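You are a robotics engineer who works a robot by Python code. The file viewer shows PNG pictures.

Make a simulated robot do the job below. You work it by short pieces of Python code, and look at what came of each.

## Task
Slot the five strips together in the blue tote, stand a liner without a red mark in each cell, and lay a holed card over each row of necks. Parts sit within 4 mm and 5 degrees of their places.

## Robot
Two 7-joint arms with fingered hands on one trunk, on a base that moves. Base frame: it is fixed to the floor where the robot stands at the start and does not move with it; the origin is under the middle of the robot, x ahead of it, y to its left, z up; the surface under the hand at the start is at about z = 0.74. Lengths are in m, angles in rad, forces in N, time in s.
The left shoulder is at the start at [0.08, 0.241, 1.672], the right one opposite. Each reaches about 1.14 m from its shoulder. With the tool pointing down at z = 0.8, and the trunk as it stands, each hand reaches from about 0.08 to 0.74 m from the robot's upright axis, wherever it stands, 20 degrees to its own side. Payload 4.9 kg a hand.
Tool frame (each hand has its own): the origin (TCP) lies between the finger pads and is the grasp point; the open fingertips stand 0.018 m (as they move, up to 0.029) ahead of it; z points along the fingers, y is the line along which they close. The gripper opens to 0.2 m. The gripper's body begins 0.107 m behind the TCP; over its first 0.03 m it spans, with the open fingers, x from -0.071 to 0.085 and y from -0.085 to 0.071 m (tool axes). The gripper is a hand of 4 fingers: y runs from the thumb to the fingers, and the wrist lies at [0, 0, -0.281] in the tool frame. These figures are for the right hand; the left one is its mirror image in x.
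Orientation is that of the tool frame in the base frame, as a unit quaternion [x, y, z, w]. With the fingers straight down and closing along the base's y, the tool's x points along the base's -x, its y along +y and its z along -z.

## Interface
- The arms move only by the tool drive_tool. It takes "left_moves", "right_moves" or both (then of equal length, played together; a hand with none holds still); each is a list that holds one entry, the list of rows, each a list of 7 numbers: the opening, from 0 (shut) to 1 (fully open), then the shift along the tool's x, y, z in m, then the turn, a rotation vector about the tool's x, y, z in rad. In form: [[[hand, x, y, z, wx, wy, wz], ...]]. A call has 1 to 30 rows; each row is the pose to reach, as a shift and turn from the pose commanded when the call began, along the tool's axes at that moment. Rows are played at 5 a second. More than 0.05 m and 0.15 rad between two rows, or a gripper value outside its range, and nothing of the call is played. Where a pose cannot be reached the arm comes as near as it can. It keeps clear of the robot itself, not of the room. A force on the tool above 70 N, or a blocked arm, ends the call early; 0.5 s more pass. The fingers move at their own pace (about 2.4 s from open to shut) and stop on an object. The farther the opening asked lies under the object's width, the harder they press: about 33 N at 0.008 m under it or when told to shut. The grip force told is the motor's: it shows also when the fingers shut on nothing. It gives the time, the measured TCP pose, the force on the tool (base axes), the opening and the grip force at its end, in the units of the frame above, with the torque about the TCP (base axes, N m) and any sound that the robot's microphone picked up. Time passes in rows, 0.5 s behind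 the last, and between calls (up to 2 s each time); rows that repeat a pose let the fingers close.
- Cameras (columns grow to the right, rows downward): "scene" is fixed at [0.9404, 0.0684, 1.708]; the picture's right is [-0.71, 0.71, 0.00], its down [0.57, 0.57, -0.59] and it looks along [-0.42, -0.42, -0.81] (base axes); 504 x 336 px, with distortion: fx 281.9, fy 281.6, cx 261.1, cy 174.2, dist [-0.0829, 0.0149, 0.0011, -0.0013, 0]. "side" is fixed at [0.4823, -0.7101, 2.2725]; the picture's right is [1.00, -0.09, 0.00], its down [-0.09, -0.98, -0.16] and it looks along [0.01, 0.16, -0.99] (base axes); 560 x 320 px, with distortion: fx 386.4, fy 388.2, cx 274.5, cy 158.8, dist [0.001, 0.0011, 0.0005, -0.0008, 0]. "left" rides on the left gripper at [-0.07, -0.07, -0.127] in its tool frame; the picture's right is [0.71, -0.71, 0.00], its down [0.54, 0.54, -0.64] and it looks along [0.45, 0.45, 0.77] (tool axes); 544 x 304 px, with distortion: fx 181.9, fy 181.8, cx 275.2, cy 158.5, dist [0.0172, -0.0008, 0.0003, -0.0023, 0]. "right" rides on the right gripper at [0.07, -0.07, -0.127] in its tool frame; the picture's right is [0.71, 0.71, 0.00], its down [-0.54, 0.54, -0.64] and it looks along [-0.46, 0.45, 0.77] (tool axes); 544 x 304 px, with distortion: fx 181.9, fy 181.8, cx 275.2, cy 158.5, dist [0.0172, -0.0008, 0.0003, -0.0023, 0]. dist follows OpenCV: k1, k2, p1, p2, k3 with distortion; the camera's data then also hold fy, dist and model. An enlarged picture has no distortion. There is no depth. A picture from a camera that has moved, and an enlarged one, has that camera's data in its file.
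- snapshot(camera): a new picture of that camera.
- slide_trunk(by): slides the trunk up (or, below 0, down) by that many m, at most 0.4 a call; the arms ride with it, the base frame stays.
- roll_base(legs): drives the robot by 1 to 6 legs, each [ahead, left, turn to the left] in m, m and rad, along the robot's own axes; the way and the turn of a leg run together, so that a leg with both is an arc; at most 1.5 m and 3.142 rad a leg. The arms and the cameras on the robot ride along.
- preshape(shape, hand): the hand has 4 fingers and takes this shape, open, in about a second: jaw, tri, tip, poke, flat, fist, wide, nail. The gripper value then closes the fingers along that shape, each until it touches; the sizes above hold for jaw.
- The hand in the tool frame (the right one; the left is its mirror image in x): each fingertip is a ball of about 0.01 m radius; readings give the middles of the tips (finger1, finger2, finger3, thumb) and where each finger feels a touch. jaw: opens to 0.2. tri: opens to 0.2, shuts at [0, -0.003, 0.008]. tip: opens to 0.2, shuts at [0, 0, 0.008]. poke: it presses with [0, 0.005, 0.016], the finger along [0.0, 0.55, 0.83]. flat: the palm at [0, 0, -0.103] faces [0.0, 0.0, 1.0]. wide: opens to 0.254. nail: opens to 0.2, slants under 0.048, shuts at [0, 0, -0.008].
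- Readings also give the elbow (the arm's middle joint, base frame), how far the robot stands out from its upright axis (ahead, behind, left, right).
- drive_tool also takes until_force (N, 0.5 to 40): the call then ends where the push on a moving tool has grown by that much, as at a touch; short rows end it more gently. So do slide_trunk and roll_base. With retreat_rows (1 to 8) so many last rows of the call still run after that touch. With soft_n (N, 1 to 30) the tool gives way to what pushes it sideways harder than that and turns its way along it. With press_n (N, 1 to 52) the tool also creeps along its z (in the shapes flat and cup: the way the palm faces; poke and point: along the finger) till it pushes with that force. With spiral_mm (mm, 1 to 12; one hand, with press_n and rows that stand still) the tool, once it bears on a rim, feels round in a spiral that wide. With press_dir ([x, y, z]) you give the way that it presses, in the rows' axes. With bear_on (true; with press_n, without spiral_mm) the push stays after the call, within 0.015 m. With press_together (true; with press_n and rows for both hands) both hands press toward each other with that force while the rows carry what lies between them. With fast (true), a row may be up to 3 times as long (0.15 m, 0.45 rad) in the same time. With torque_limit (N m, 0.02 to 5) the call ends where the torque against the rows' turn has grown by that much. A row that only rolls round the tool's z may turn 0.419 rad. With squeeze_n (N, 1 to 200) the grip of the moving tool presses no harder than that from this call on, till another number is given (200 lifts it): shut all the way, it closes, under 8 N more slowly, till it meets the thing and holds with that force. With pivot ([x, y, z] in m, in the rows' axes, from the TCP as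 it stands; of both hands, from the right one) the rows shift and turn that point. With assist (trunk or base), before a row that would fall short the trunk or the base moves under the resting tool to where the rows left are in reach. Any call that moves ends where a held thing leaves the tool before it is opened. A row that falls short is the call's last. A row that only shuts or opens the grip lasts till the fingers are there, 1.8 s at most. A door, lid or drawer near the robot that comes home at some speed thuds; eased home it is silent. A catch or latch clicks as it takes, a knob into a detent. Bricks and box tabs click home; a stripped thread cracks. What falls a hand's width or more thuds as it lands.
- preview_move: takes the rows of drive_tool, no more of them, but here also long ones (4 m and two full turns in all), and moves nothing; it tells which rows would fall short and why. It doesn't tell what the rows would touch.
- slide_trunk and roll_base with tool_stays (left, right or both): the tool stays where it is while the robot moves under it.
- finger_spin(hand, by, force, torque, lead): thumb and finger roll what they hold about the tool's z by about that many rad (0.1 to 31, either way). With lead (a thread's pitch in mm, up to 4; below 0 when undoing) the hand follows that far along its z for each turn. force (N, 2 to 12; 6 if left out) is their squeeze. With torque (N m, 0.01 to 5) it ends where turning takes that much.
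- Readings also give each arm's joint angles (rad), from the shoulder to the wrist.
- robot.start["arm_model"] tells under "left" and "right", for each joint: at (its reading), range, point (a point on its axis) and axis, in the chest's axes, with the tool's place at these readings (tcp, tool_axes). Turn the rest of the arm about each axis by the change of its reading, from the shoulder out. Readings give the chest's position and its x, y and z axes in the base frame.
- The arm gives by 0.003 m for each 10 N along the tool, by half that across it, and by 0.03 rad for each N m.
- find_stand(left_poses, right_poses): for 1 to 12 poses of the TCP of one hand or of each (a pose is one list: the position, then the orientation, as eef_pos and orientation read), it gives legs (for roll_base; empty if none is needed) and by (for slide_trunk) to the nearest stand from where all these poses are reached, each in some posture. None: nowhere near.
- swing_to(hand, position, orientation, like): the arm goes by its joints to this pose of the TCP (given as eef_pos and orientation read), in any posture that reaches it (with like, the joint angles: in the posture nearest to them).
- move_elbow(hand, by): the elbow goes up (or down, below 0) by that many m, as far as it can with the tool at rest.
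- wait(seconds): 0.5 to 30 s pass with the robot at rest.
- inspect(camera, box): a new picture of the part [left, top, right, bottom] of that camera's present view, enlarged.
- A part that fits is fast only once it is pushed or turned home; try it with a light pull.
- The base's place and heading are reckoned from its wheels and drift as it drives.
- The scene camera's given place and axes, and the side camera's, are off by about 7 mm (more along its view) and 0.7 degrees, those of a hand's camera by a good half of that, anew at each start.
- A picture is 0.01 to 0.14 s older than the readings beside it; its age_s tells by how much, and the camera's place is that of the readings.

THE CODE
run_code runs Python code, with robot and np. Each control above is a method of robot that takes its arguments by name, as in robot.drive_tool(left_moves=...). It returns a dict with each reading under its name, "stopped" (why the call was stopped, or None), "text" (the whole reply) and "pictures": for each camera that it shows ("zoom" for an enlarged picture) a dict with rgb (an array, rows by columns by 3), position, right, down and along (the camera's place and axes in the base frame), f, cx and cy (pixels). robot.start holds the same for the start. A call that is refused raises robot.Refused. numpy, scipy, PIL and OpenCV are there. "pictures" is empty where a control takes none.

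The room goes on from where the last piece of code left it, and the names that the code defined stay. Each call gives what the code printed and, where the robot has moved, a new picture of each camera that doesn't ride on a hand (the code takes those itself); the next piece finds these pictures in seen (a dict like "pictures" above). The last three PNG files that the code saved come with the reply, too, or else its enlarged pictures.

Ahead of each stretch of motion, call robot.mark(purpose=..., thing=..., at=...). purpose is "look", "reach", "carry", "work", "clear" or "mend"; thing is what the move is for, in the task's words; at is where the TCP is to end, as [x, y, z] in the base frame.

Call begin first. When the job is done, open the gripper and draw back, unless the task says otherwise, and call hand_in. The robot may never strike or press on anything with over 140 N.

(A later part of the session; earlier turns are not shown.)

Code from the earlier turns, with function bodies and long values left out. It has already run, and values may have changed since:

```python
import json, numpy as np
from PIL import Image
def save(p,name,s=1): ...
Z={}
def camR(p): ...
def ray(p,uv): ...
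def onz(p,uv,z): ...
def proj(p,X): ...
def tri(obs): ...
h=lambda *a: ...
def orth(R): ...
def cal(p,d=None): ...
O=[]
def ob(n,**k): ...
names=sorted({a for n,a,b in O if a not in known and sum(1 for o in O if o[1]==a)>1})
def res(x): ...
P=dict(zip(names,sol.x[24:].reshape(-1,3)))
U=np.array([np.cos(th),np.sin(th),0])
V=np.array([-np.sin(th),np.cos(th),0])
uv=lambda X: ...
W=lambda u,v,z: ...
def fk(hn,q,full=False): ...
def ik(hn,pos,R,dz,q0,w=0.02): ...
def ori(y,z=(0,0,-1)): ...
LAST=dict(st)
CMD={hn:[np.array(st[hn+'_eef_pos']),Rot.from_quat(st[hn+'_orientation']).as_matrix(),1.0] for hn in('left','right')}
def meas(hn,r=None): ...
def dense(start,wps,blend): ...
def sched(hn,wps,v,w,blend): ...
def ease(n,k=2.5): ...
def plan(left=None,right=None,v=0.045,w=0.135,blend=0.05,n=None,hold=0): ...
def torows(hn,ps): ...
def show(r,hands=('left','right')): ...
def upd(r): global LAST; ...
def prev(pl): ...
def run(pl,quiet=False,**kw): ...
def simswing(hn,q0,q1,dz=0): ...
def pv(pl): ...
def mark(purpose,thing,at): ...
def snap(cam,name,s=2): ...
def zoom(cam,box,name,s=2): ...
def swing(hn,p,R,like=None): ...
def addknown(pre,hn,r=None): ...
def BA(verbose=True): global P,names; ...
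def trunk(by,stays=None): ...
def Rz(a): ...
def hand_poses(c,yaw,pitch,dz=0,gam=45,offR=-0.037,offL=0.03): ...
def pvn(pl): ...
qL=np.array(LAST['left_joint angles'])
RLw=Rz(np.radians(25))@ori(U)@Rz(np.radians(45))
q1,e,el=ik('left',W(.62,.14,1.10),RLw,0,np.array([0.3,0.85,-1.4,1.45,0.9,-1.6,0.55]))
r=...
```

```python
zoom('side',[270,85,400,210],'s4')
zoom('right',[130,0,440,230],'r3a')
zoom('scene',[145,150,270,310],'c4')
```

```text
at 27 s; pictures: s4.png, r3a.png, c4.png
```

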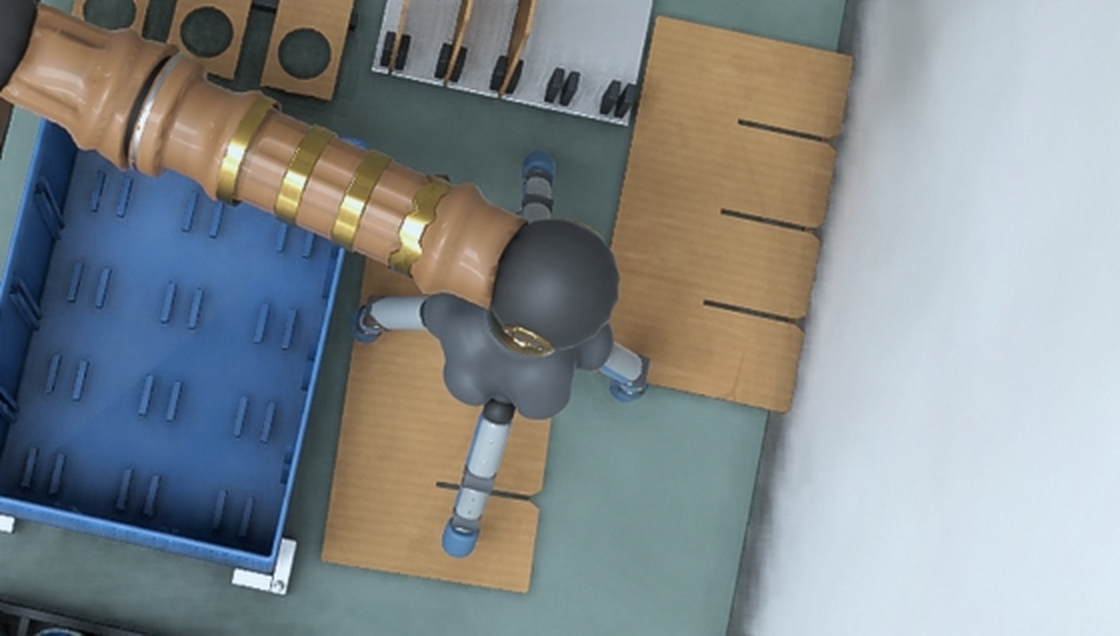

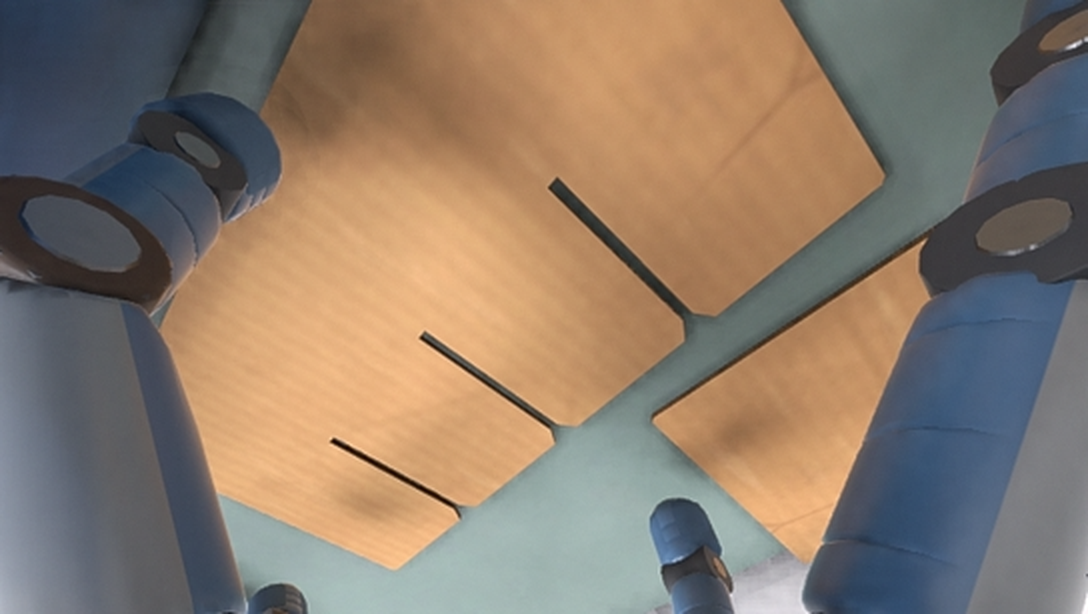

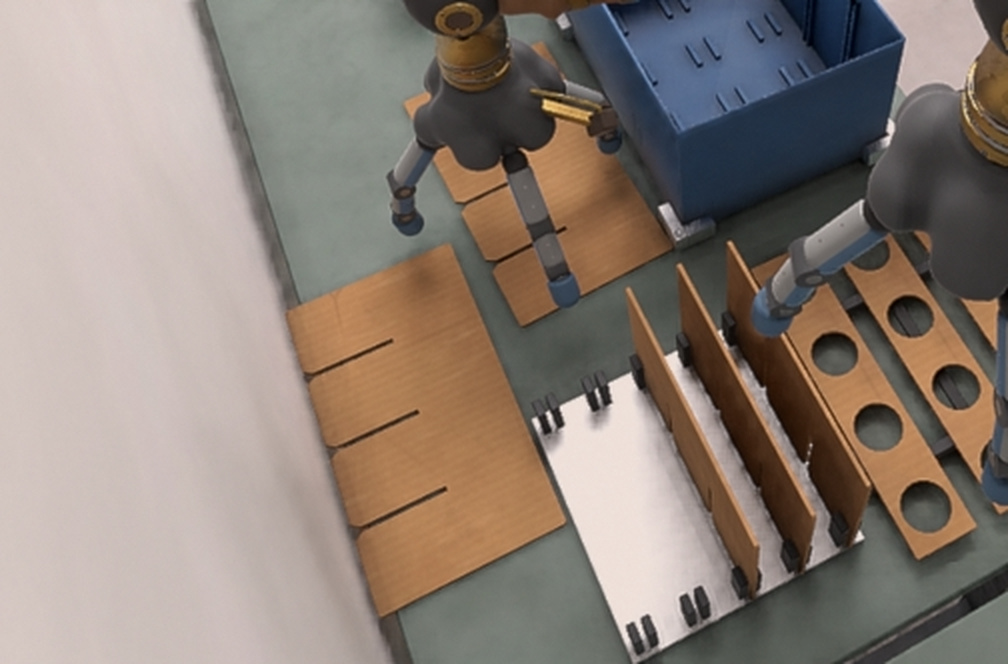

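```python
ob('r3a',N_far_l=(887,178),Nslot1=(553,183),Nslot2=(422,335),Nslot3=(332,440),N_far_r=(394,572),B_near_r=(651,417))
ob('s4',N_near_r=(321,561),N_far_r=(529,593),Nslot3=(437,484))
ob('c4',N_far_l=(522,328),N_near_l=(672,249),N_near_r=(541,41),N_far_r=(403,102),Nslot1=(566,229),B_near_r=(451,243))
ob('r2a',); 
BA(False)
for k in names:
    if k[0] in 'NB' or k[0]=='t': print(k,uv(P[k]))
zt=np.mean([P[k][2] for k in names if k[0]=='B'])
for n,a,b in O:
    if a[0]=='N': print(n,a,uv(onz(cal(Z[n]),b,zt)))
```

```text
51.780841259617176 493
side [ 0.0119 -0.0033  0.0032 -0.0043 -0.0023 -0.0069] [0.0025 0.0025 0.0019 0.0036 0.0037 0.0031]
scene [ 0.0066  0.0047  0.0084 -0.0055 -0.0037 -0.0109] [0.0025 0.0021 0.0022 0.0024 0.0027 0.0027]
left [ 0.0003  0.0015 -0.0073  0.0021  0.0006 -0.0004] [0.0028 0.0032 0.0028 0.0022 0.0017 0.0017]
right [ 0.001  -0.0051  0.0064  0.0003 -0.0021  0.0009] [0.0017 0.0021 0.0022 0.0011 0.0012 0.0012]
B_far_l [1.0421 0.0532 0.74  ]
B_far_r [ 1.0443 -0.2434  0.7403]
B_near_l [0.8813 0.0517 0.7395]
B_near_r [ 0.8815 -0.2444  0.7398]
Bslot1 [ 0.9615 -0.0202  0.74  ]
Bslot2 [ 0.9622 -0.0956  0.74  ]
Bslot3 [ 0.9631 -0.1711  0.7398]
N_far_l [ 0.8523 -0.1308  0.7383]
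N_far_r [ 0.8725 -0.4275  0.7413]
N_near_r [ 0.7112 -0.4389  0.7409]
Nslot1 [ 0.7763 -0.2101  0.7374]
Nslot3 [ 0.786  -0.3601  0.7405]
tfl [ 0.6731 -0.1514  0.9135]
tfr [ 0.6751 -0.4577  0.9108]
tnr [ 0.4471 -0.4576  0.9127]
r3a N_far_l [ 0.8512 -0.1313  0.7399]
r3a Nslot1 [ 0.7757 -0.2099  0.7399]
r3a Nslot2 [ 0.7808 -0.2852  0.7399]
r3a Nslot3 [ 0.7861 -0.3607  0.7399]
r3a N_far_r [ 0.8729 -0.4298  0.7399]
s4 N_near_r [ 0.7108 -0.4387  0.7399]
s4 N_far_r [ 0.8735 -0.4271  0.7399]
s4 Nslot3 [ 0.7862 -0.36    0.7399]
c4 N_far_l [ 0.8519 -0.1295  0.7399]
c4 N_near_l [ 0.6927 -0.1417  0.7399]
c4 N_near_r [ 0.7121 -0.4399  0.7399]
c4 N_far_r [ 0.8728 -0.4282  0.7399]
c4 Nslot1 [ 0.7762 -0.2083  0.7399]
at 27 s; pictures: none, as the robot has not moved
```

```python
yawA=np.radians(3.9); RA=Rz(yawA)@ori(U); cA=W(.781,-.285,0)
aA,eA=RA[:,0],RA[:,1]
pg=cA-0.020*aA+0.0095*eA
print(uv(pg),uv(pg-0.0997*eA))
mark('reach','near long strip',pg+[0,0,.757])
off=meas('right')[0]-CMD['right'][0]; print(uv(off))
off[2]=0
r=run(plan(right=[(pg-off+[0,0,.785],RA),(pg-off+[0,0,.768],)],v=0.025,blend=0.01))
zoom('side',[275,130,345,185],'s5'); snap('right','r4')
```

```text
[ 0.7918 -0.3043  0.    ] [ 0.6924 -0.3111  0.    ]
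[ 0.0028  0.     -0.    ]
t 28.6 stopped None chest z 1.4499
  right uvz [ 0.7901 -0.3017  0.7692] err [0.0011 0.0026 0.0012] rot [-0.0017  0.0011  0.0009] F [-0.2  0.4 -0.2] M [-0.02 -0.04 -0.01] w 0.1792 g 0.0 
     q [0.185, 0.466, 0.436, 1.206, -0.19, -1.627, -0.354] elbow [ 0.386  -0.1945  1.0664]
  | right joints allow a turn about the tool's z of: [3.665, -2.793]
at 29 s; pictures: scene, side, s5.png, r4.png
```

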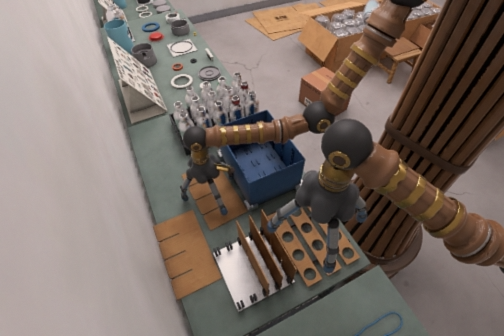

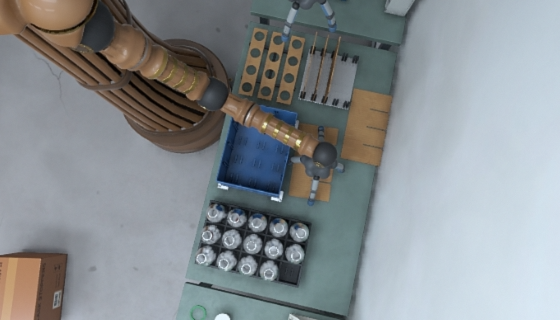

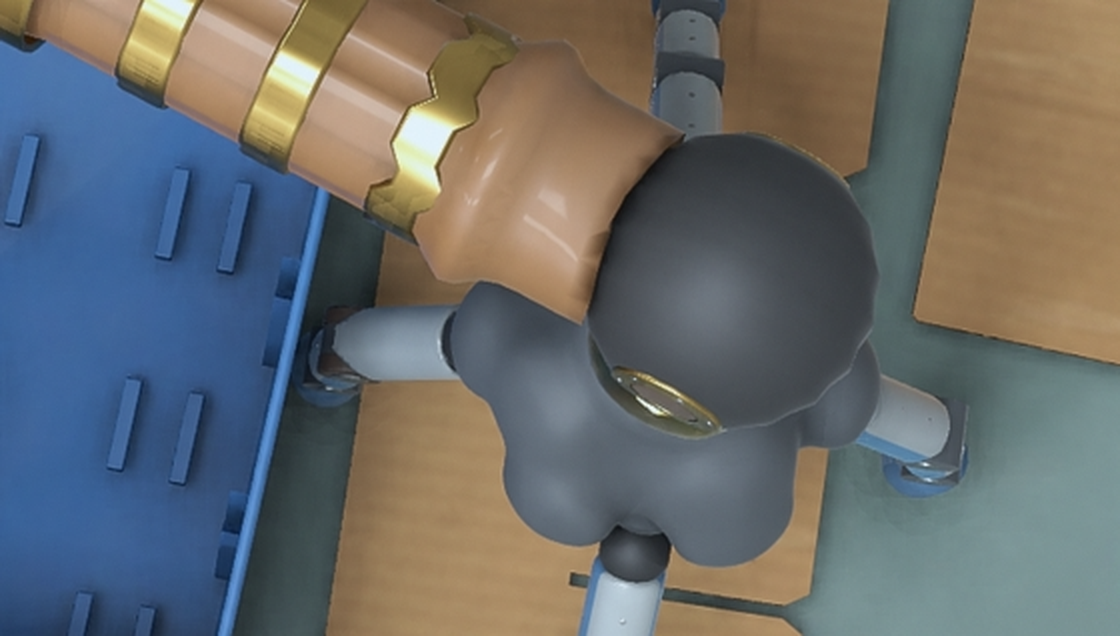

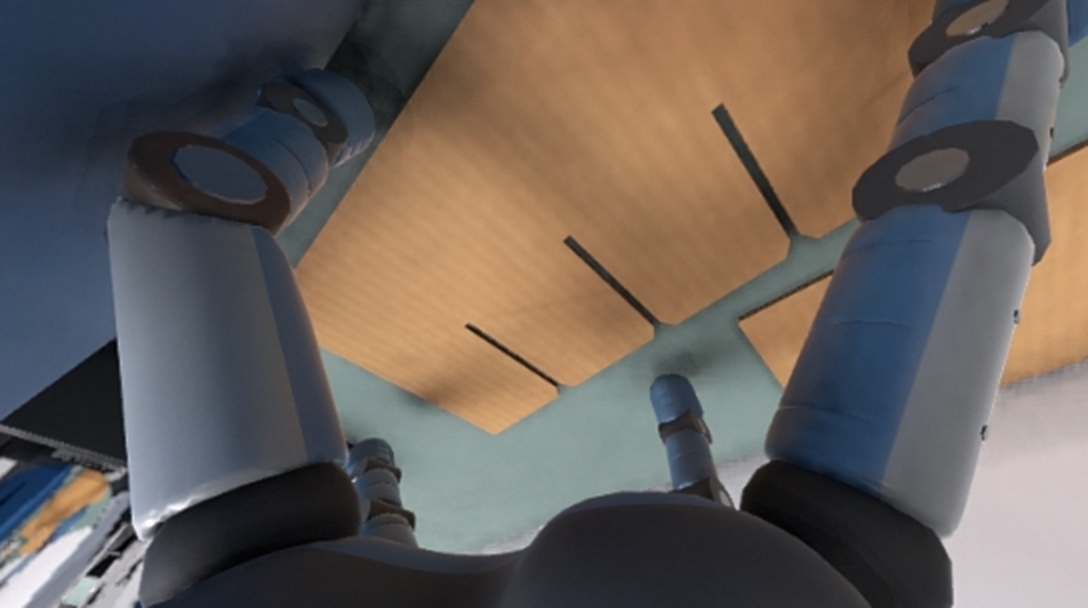

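```python
p=CMD['right'][0].copy()+0.001*U
ps=[[p+[0,0,-d],RA,0.89] for d in (0.004,0.007,0.009,0.011,0.013,0.015,0.017)]
r=run({'right':ps},until_force=3.0); print(r['right_fingertips']); print(r['text'])
```

```text
t 30.2 stopped stopped in row 6 (right hand): the force on the tool changed by as much as was asked; the commanded pose now lies on the row's line, as far along as the tool got chest z 1.4499
  right uvz [ 0.7918 -0.3044  0.7572] err [0. 0. 0.] rot [0. 0. 0.] F [ 0.9 -0.2  1.6] M [-0.04 -0.02  0.  ] w 0.1792 g 0.2 
     q [0.192, 0.473, 0.436, 1.171, -0.192, -1.599, -0.354] elbow [ 0.3865 -0.1965  1.0687]
  | right_touch: [-, [0.0009, 0.1052, 0.0176], -, [0.0007, -0.0997, 0.0175]]
  | right joints allow a turn about the tool's z of: [3.665, -2.793]
  | stopped in row 6 (right hand): the force on the tool changed by as much as was asked; the commanded pose now lies on the row's line, as far along as the tool got
[[0.1462, 0.0002, -0.0128], [0.0001, 0.0983, 0.0072], [-0.1462, -0.0005, -0.0132], [-0.0006, -0.0987, 0.0083]]
time: 30.2
left_eef_pos: [0.6333, -0.0529, 1.0995]
left_orientation: [0.897, 0.441, -0.001, 0.001]
left_ft_force: [0.1, 0.3, -1.0]
left_moment: [-0.04, 0.02, 0.02]
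left_width: 0.1997
left_grip_force: 0.0
left_shape: jaw
left_fingertips: [[-0.1101, -0.0001, 0.0077], [0.0002, 0.1099, 0.0072], [0.11, 0.0005, 0.0071], [0.0001, -0.1095, 0.0084]]
left_joint angles: [0.262, 1.056, -1.199, 1.723, 1.07, -1.963, 0.6]
left_elbow: [0.4728, 0.3064, 1.242]
right_eef_pos: [0.6627, -0.5296, 0.7572]
right_orientation: [0.786, 0.618, 0.0, 0.001]
right_ft_force: [0.8, -0.5, 1.6]
right_moment: [-0.05, -0.01, 0.0]
right_width: 0.1792
right_grip_force: 0.2
right_shape: tip
right_fingertips: [[0.1462, 0.0002, -0.0128], [0.0001, 0.0983, 0.0072], [-0.1462, -0.0005, -0.0132], [-0.0006, -0.0987, 0.0083]]
right_touch: [-, [0.0009, 0.1052, 0.0176], -, [0.0007, -0.0997, 0.0175]]
right_joint angles: [0.192, 0.473, 0.436, 1.171, -0.192, -1.599, -0.354]
right_elbow: [0.309, -0.3042, 1.0687]
right joints allow a turn about the tool's z of: [3.665, -2.793]
trunk travel left (down, up): [-0.468, 0.372]
robot x, y, heading: [0.003, -0.0001, 0.002]
stands out: [0.777, 0.3, 0.383, 0.687]
chest position: [0.0069, -0.0018, 1.4499]
chest axes: [[1.0, 0.0, -0.0048], [0.0, 1.0, 0.0012], [0.0048, -0.0012, 1.0]]
stopped in row 6 (right hand): the force on the tool changed by as much as was asked; the commanded pose now lies on the row's line, as far along as the tool got
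at 30 s; pictures: scene, side
```

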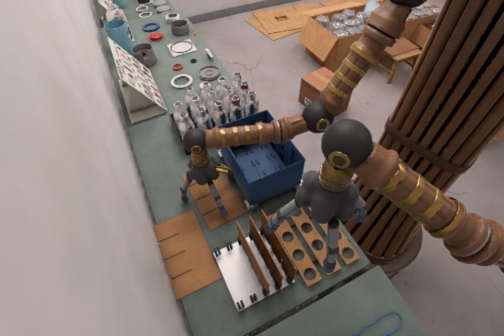

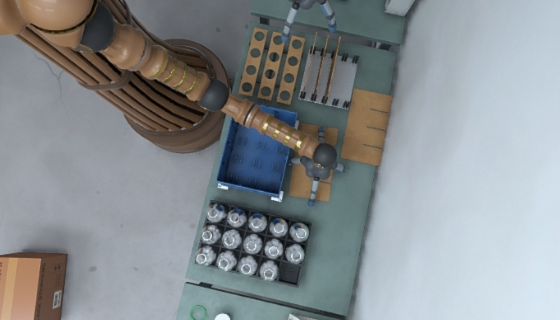

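```python
def tips(hn,r=None):
    r=r or LAST; print('   tips',r[hn+'_fingertips'],'touch',r.get(hn+'_touch'))
p,R,_=CMD['right']
r=run({'right':[[p,R,o] for o in (0.86,0.83,0.80,0.78,0.765,0.755,0.755,0.755)]},press_n=4,squeeze_n=10); tips('right')
snap('right','r5'); zoom('right',[90,10,230,110],'r5a'); zoom('right',[290,150,380,220],'r5b')
```

```text
t 32.6 stopped None chest z 1.4496
  right uvz [ 0.7915 -0.3044  0.7589] err [0. 0. 0.] rot [0. 0. 0.] F [-1.4 -0.2  5.6] M [ 0.   -0.15  0.  ] w 0.1509 g 0.1 
     q [0.192, 0.471, 0.436, 1.175, -0.19, -1.597, -0.354] elbow [ 0.3866 -0.1967  1.0677]
  | left_mean force: [0.06, 0.18, 0.08]
  | right_mean force: [-0.11, 0.27, 4.32]
  | right_touch: [-, [0.0003, 0.085, 0.0163], -, [-0.0001, -0.0808, 0.0154]]
  | right joints allow a turn about the tool's z of: [3.665, -2.793]
   tips [[0.1462, 0.0002, -0.0128], [-0.0001, 0.0849, 0.0081], [-0.1447, 0.0001, -0.0132], [-0.0002, -0.086, 0.0078]] touch [None, [0.0003, 0.085, 0.0163], None, [-0.0001, -0.0808, 0.0154]]
at 33 s; pictures: scene, side, r5.png, r5a.png, r5b.png
```

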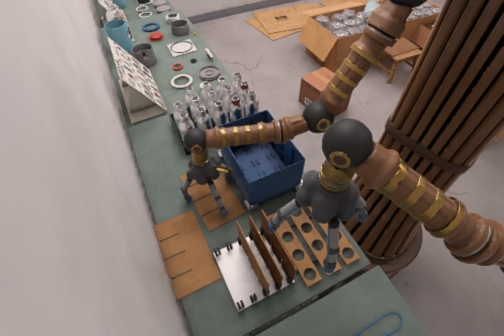

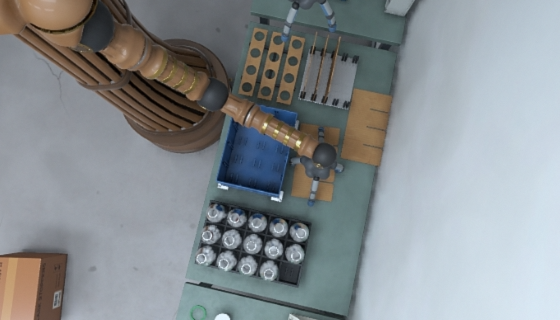

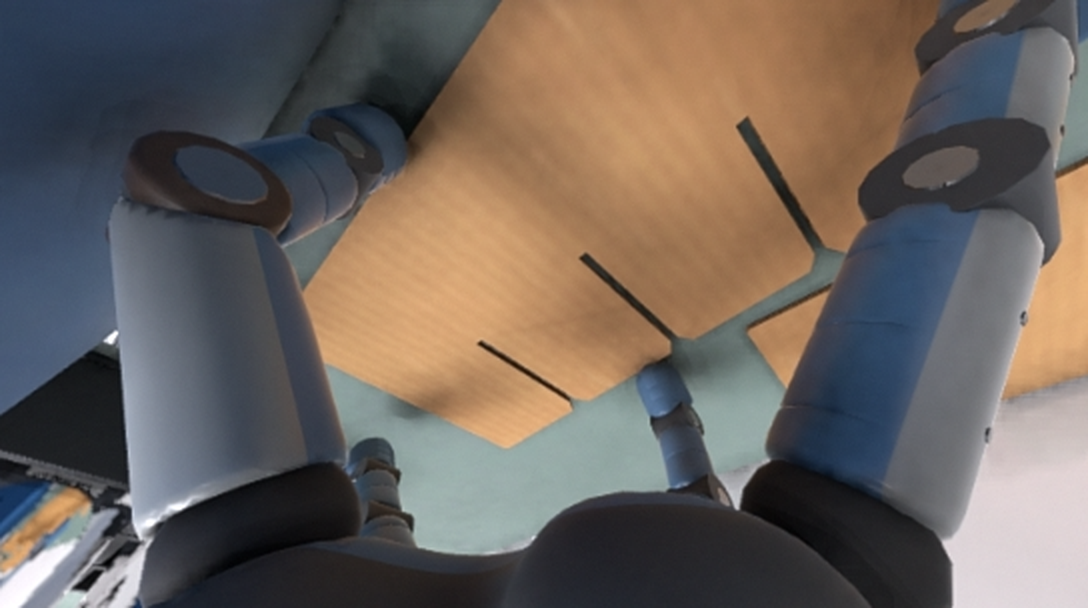

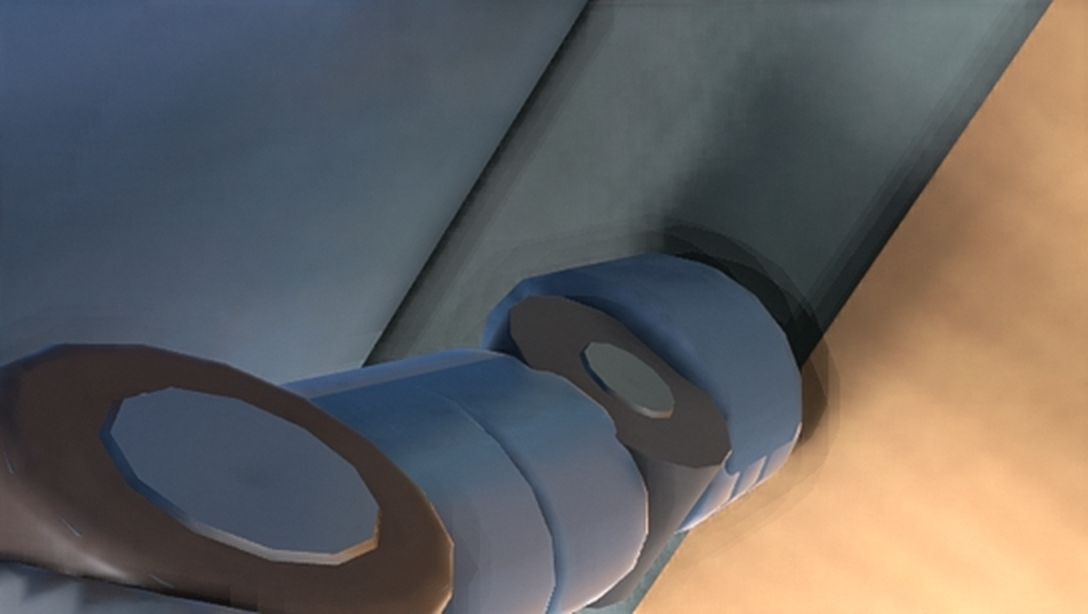

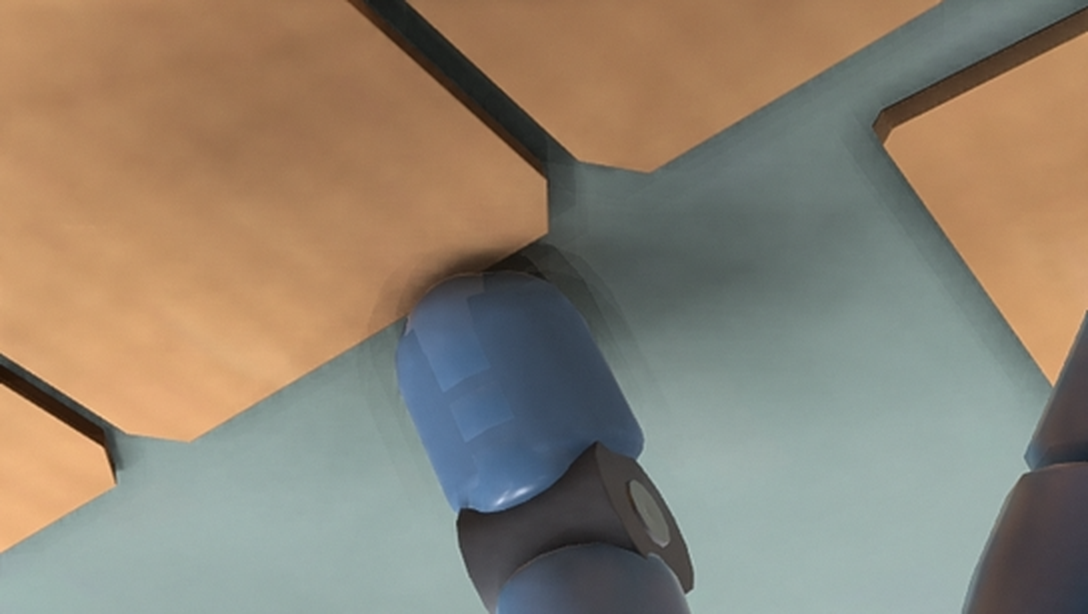

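```python
mark('mend','near long strip',CMD['right'][0])
p,R,_=CMD['right']
r=run({'right':[[p,R,0.815]]*6},press_n=6); tips('right')
p,R,_=CMD['right']
r=run({'right':[[p,R,0.74]]*8},squeeze_n=6); tips('right')
```

```text
t 34.8 stopped None chest z 1.4496
  right uvz [ 0.7918 -0.3044  0.7589] err [0. 0. 0.] rot [0. 0. 0.] F [-0.2  1.   6.2] M [ 0.03 -0.1  -0.02] w 0.1548 g 1.3 
     q [0.192, 0.469, 0.436, 1.178, -0.188, -1.595, -0.354] elbow [ 0.3866 -0.1967  1.0677]
  | left_mean force: [0.13, -0.15, 0.08]
  | right_mean force: [-0.28, 0.05, 6.38]
  | right_touch: [-, [0.0001, 0.088, 0.0181], -, [0.0002, -0.0853, 0.0159]]
  | right joints allow a turn about the tool's z of: [3.665, -2.793]
   tips [[0.1305, -0.0005, -0.0004], [0.0004, 0.0883, 0.0086], [-0.1302, -0.0001, -0.0007], [0.0004, -0.0847, 0.0083]] touch [None, [0.0001, 0.088, 0.0181], None, [0.0002, -0.0853, 0.0159]]
t 36.5 stopped None chest z 1.4496
  right uvz [ 0.7917 -0.3046  0.7587] err [-0.0002 -0.0002 -0.0002] rot [0. 0. 0.] F [-0.5  0.2  4.8] M [-0.01 -0.16 -0.02] w 0.151 g 5.1 
     q [0.192, 0.469, 0.436, 1.176, -0.188, -1.597, -0.356] elbow [ 0.3866 -0.1967  1.0677]
  | left_mean force: [-0.34, 0.08, 0.03]
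  | right_mean force: [-0.46, 0.54, 5.31]
  | right_touch: [-, [0.0, 0.086, 0.0168], -, [-0.0002, -0.0798, 0.0145]]
  | right joints allow a turn about the tool's z of: [3.665, -2.793]
   tips [[0.126, -0.0007, 0.0014], [-0.0002, 0.086, 0.0078], [-0.125, -0.0006, 0.0015], [0.0002, -0.0827, 0.0083]] touch [None, [0.0, 0.086, 0.0168], None, [-0.0002, -0.0798, 0.0145]]
at 37 s; pictures: scene, side
```

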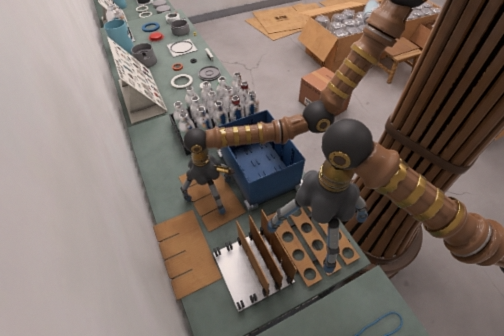

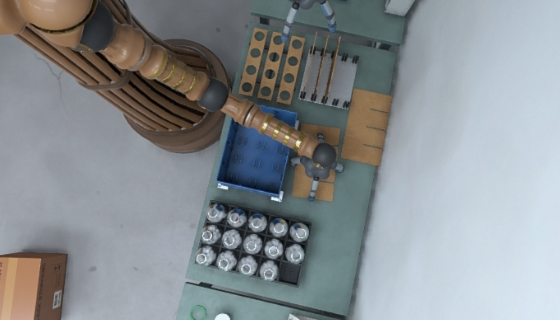

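```python
snap('right','r6'); zoom('right',[290,150,380,220],'r6b'); zoom('scene',[180,175,245,225],'c6')
```

```text
at 37 s; pictures: r6.png, r6b.png, c6.png
```

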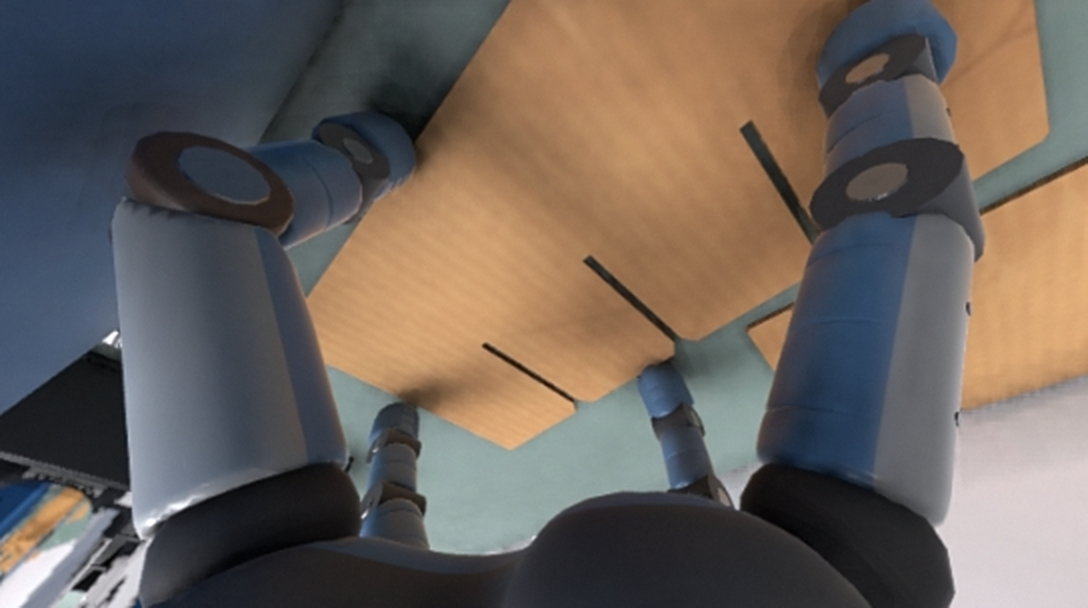

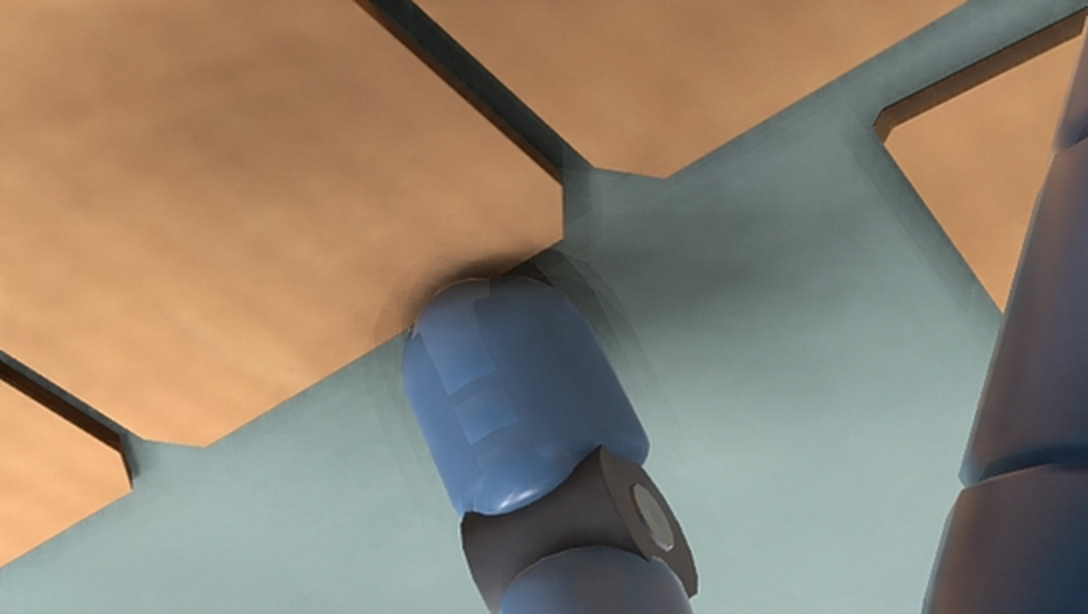

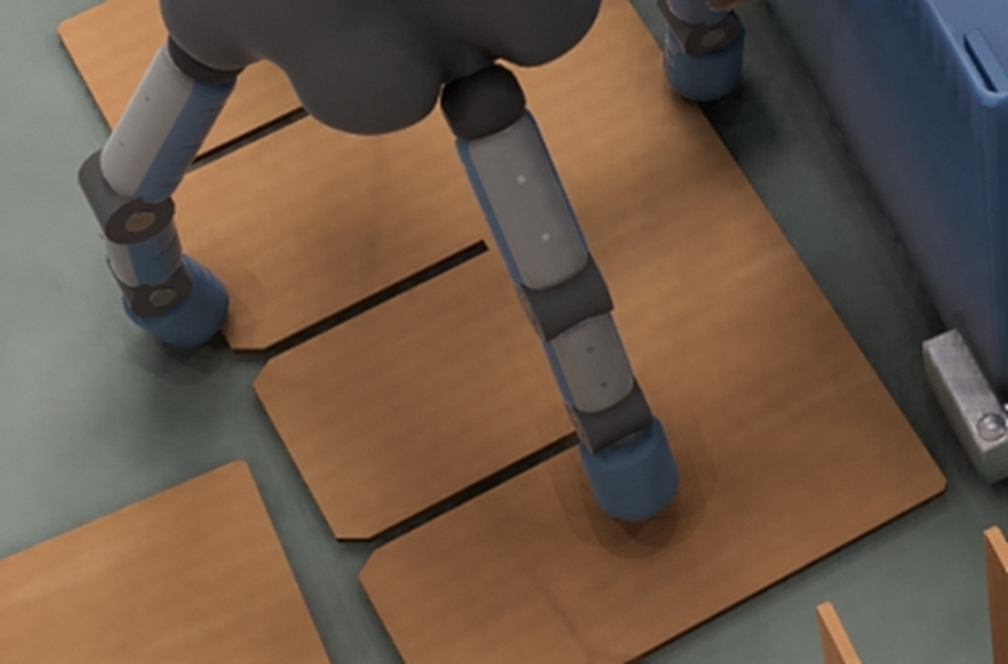

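```python
mark('carry','near long strip',W(.64,-.15,1.04))
p,R,_=CMD['right']
r=run({'right':[[p+[0,0,d],R,0.72] for d in (0,0,0.001,0.002,0.004,0.006,0.008,0.010,0.010,0.010)]},squeeze_n=9); tips('right')
snap('right','r7'); zoom('right',[290,150,380,220],'r7b'); zoom('scene',[180,175,245,225],'c7')
```

```text
t 39.0 stopped stopped in row 10 (right hand): the held thing left the tool; the commanded pose is now the measured one chest z 1.4494
  right uvz [ 0.7903 -0.3053  0.7648] err [0. 0. 0.] rot [0. 0. 0.] F [ 0.3 -0.1  0.2] M [-0.01 -0.03  0.  ] w 0.144 g 0.0 
     q [0.192, 0.471, 0.435, 1.194, -0.19, -1.62, -0.356] elbow [ 0.3865 -0.1976  1.0668]
  | left_mean force: [-0.57, 0.05, -0.51]
  | right_mean force: [0.09, -0.53, -0.59]
  | right joints allow a turn about the tool's z of: [3.665, -2.793]
  | stopped in row 10 (right hand): the held thing left the tool; the commanded pose is now the measured one
   tips [[0.1464, -0.0002, -0.0132], [-0.0007, 0.082, 0.0098], [-0.1457, 0.0005, -0.0132], [0.0008, -0.0816, 0.008]] touch None
at 39 s; pictures: scene, side, r7.png, r7b.png, c7.png
```

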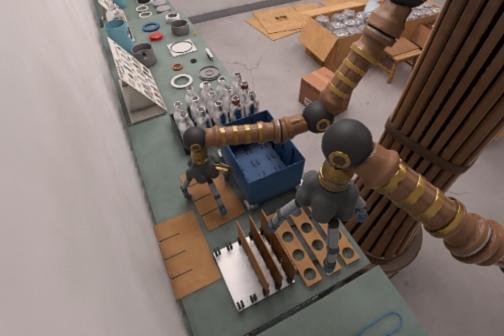

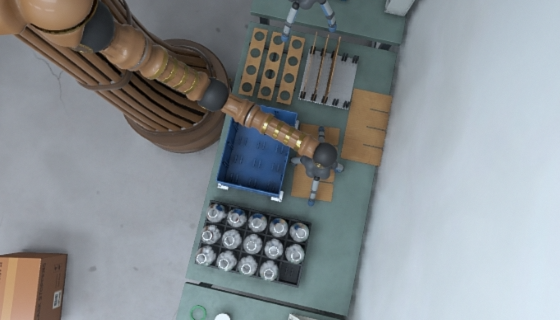

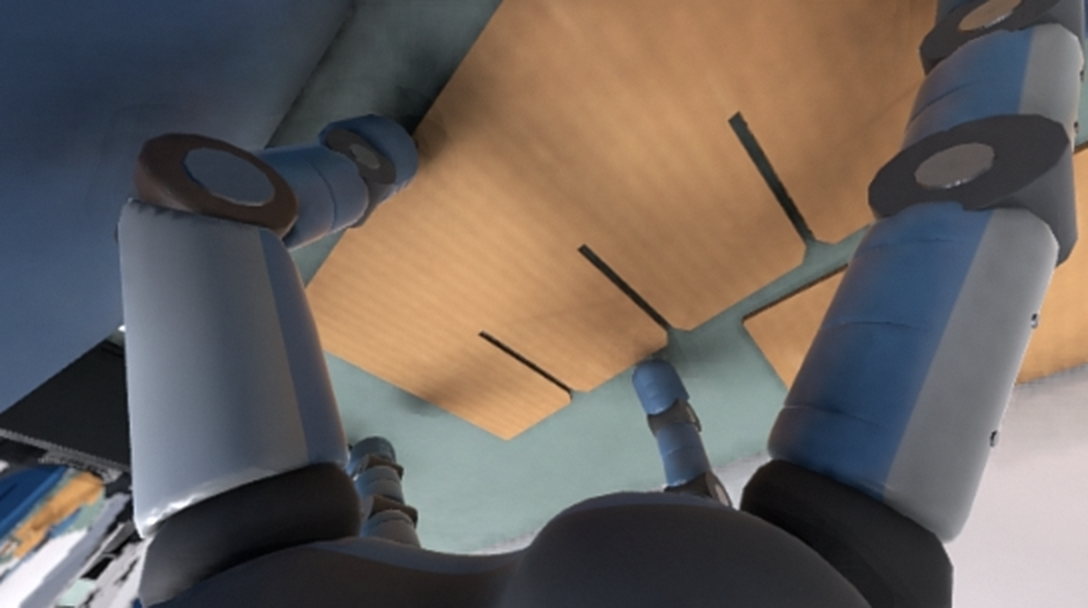

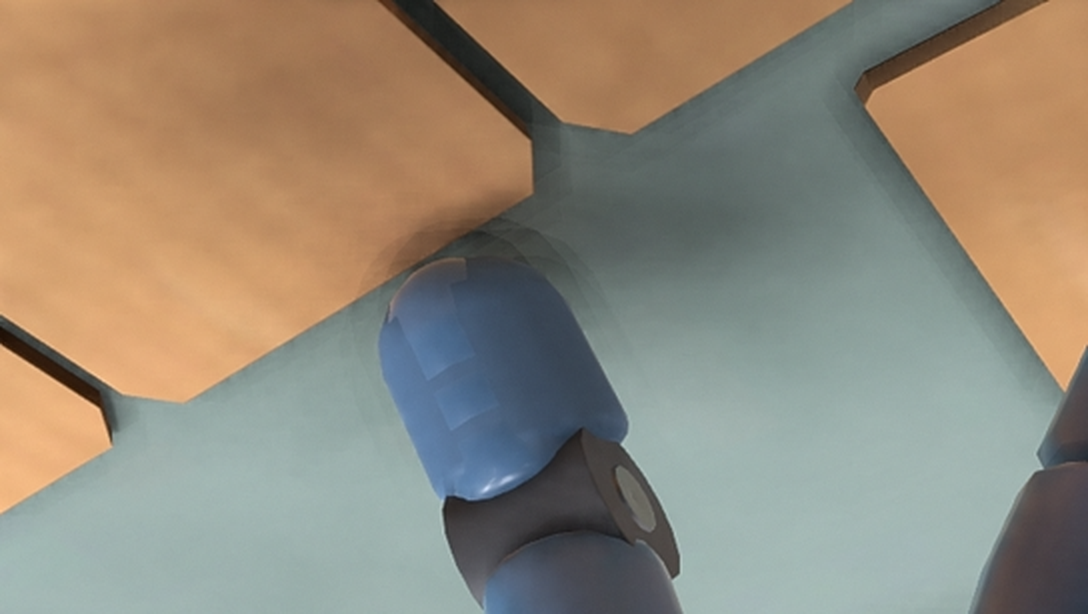

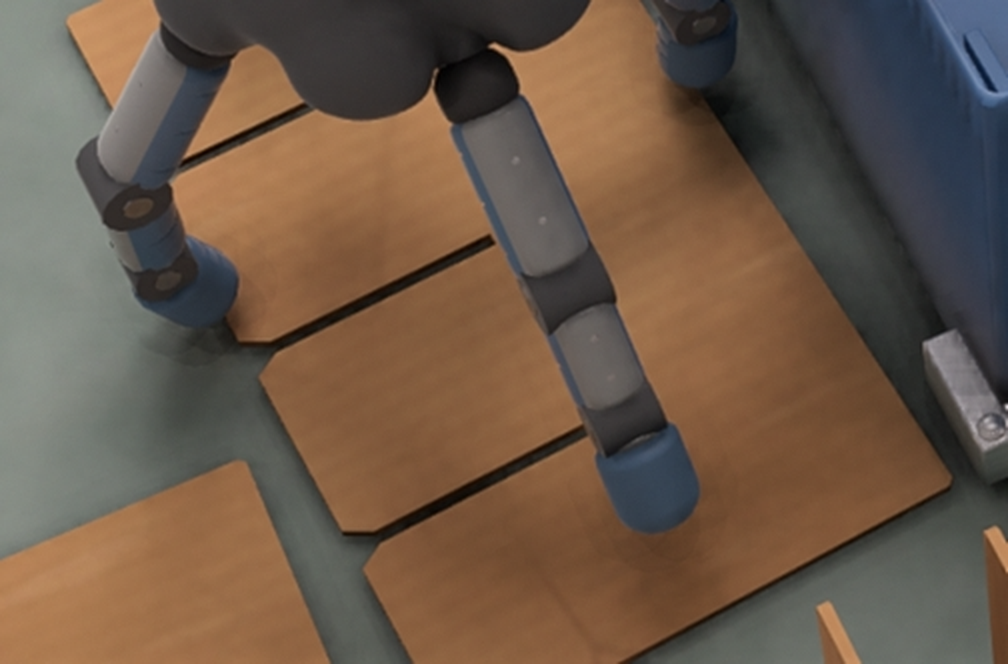

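```python
def prof(p,a,b,n=60,wid=15):
    a=np.array(a,float);b=np.array(b,float); d=(b-a)/np.linalg.norm(b-a); t=np.array([-d[1],d[0]])
    from scipy.ndimage import map_coordinates
    s=np.linspace(0,1,n)[:,None,None]; k=np.arange(-wid,wid+1)[None,:,None]
    q=a+(b-a)*s+t*k*0.5
    return np.stack([map_coordinates(p['rgb'][...,c].astype(float),[q[...,1],q[...,0]],order=1).mean(1) for c in range(3)],1)
q=cal(Z['r7b'])
top=onz(q,h(980,35),0.7436); print('top edge',uv(top),uv(onz(q,h(880,92),0.7436)))
for t in (0,0.002,0.003,0.004,0.005): print(t,(proj(q,[top-[0,0,t],top-[0,0,t]-0.02*V])+.5)*2-.5)
im=Image.fromarray(Z['r7b']['rgb']).crop((410,0,544,80)).resize((134*8,80*8),Image.BICUBIC); im.save('a.png')
# scale of the strip as seen from close by
for n,pp in (('r4',[(717,107),(567,238),(466,325),(496,435)]),('r5',[(742,121),(583,256),(480,342),(509,448)]),('r6',[(745,125),(587,258),(484,345),(512,450)]),('r7',[(734,116),(581,246),(480,333),(507,440)])):
    for z in (0.740,0.7436):
        X=[uv(onz(cal(Z[n]),h(*a),z)) for a in pp]; print(n,z,X[1],'pitch',np.linalg.norm(X[0]-X[2])/2)
```

```text
top edge [ 0.8786 -0.2298  0.7436] [ 0.8797 -0.2421  0.7436]
0 [[980.      35.    ]
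 [814.7178 117.6663]]
0.002 [[972.2325  24.4105]
 [808.5601 106.8858]]
0.003 [[968.3957  19.1798]
 [805.517  101.558 ]]
0.004 [[964.5896  13.991 ]
 [802.4972  96.2711]]
0.005 [[960.814    8.8437]
 [799.5005  91.0247]]
r4 0.74 [ 0.7795 -0.2831  0.74  ] pitch 0.07477830785973699
r4 0.7436 [ 0.7779 -0.282   0.7436] pitch 0.07298731210136503
r5 0.74 [ 0.7895 -0.283   0.74  ] pitch 0.07559045538785707
r5 0.7436 [ 0.7876 -0.2819  0.7436] pitch 0.07368219738485367
r6 0.74 [ 0.7915 -0.2824  0.74  ] pitch 0.07578313614964638
r6 0.7436 [ 0.7896 -0.2813  0.7436] pitch 0.073867315588489
r7 0.74 [ 0.7886 -0.2828  0.74  ] pitch 0.07580726671996112
r7 0.7436 [ 0.7869 -0.2817  0.7436] pitch 0.07398553711769537
at 39 s; pictures: a.png
```

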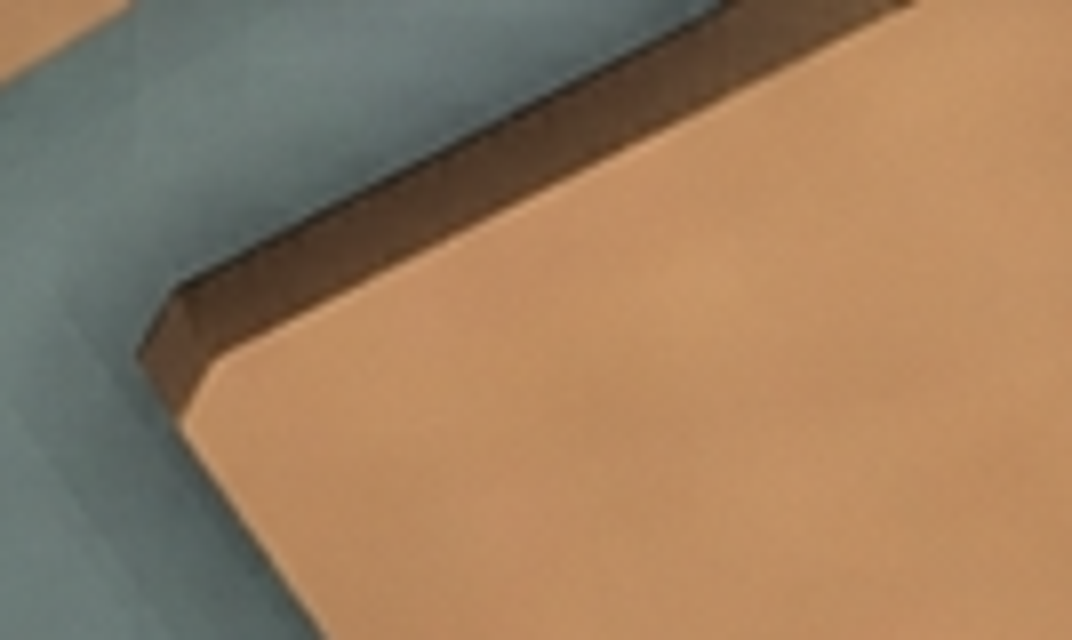

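```python
mark('mend','near long strip',W(.806,-.304,.785))
p,R,o=CMD['right']
r=run(plan(right=[(p+[0,0,0.008],),(p+0.018*U+[0,0,0.022],)],v=0.02))
r=upd(robot.preshape(shape='nail',hand='right')); CMD['right'][2]=1.0; show(r,('right',)); tips('right')
snap('right','r8'); zoom('scene',[165,150,250,225],'c8')
G=cal(Z['s_gap']); print(uv(onz(G,h(410,280),0)),uv(onz(G,h(572,336),0.74)))
```

```text
t 39.8 stopped None chest z 1.4494
  right uvz [ 0.8086 -0.3045  0.7877] err [0.0003 0.0008 0.0009] rot [ 0.0011  0.0017 -0.    ] F [ 0.9 -0.3  1. ] M [-0.01 -0.04  0.03] w 0.1441 g 0.1 
     q [0.202, 0.517, 0.426, 1.175, -0.204, -1.646, -0.358] elbow [ 0.4032 -0.1946  1.0782]
  | right joints allow a turn about the tool's z of: [3.665, -2.793]
t 40.7 stopped None chest z 1.4494
  right uvz [ 0.8084 -0.3047  0.7879] err [0.0001 0.0006 0.0011] rot [0. 0. 0.] F [-0.  -0.5  0.8] M [ 0.02 -0.    0.01] w 0.1928 g 0.1 
     q [0.202, 0.517, 0.426, 1.176, -0.204, -1.646, -0.358] elbow [ 0.4036 -0.1973  1.0819]
   tips [[0.1464, -0.0002, -0.0132], [0.0003, 0.1083, 0.0086], [-0.1457, 0.0005, -0.0132], [0.0, -0.1086, 0.0098]] touch None
[1.0349 0.6354 0.    ] [1.0278 0.2424 0.74  ]
at 41 s; pictures: scene, side, r8.png, c8.png
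```

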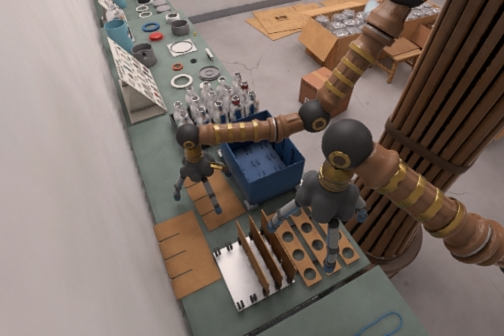

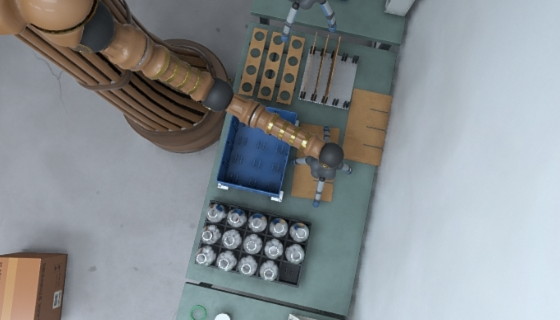

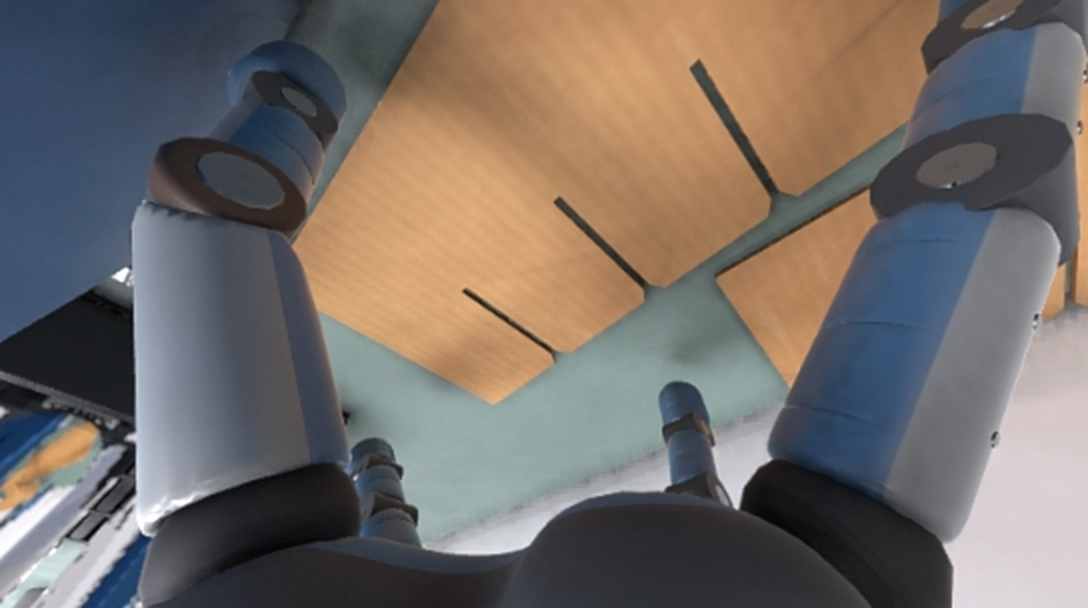

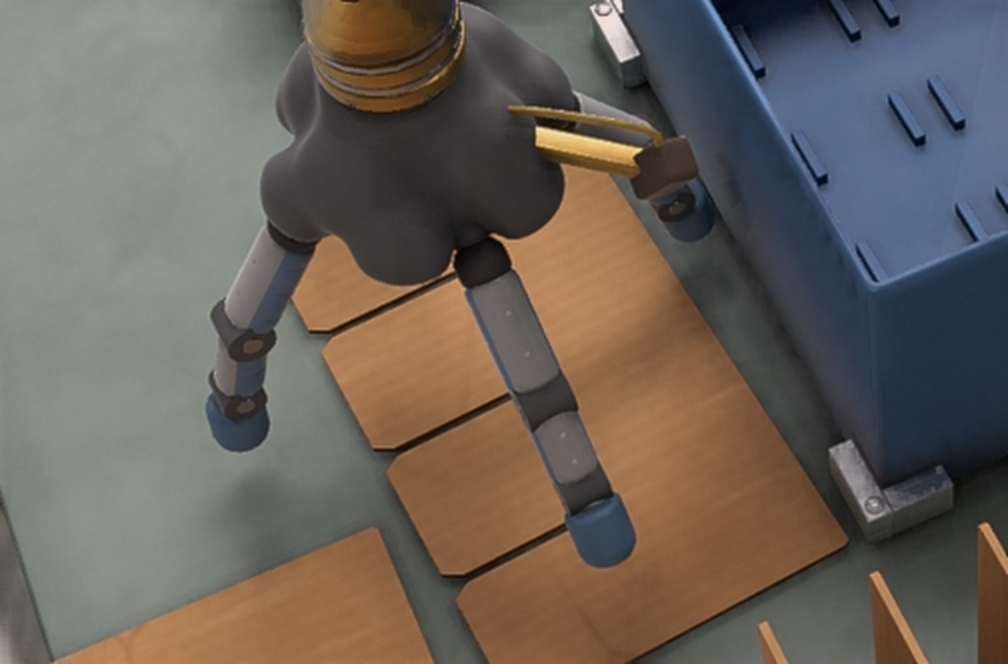

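```python
p,R,o=CMD['right']
r=run(plan(right=[(W(.7915,-.3045,.780),R,0.84)],n=3,hold=2),squeeze_n=200); tips('right')
snap('right','r9'); zoom('right',[305,165,370,225],'r9b'); zoom('scene',[175,180,215,215],'c9')
```

```text
t 42.3 stopped None chest z 1.4494
  right uvz [ 0.7928 -0.3043  0.7824] err [0.0013 0.0002 0.0024] rot [0. 0. 0.] F [ 0.2 -0.4  0.6] M [-0.03 -0.02  0.04] w 0.1643 g 0.2 
     q [0.188, 0.475, 0.429, 1.227, -0.19, -1.656, -0.356] elbow [ 0.389  -0.1956  1.069 ]
  | left_mean force: [0.05, -0.15, 0.24]
  | right_mean force: [-0.19, -0.36, 0.01]
  | right joints allow a turn about the tool's z of: [3.84, -2.793]
   tips [[0.1408, 0.0006, -0.0089], [0.0007, 0.0913, 0.0092], [-0.1446, -0.0002, -0.0126], [0.0006, -0.0932, 0.0089]] touch None
at 42 s; pictures: scene, side, r9.png, r9b.png, c9.png
```

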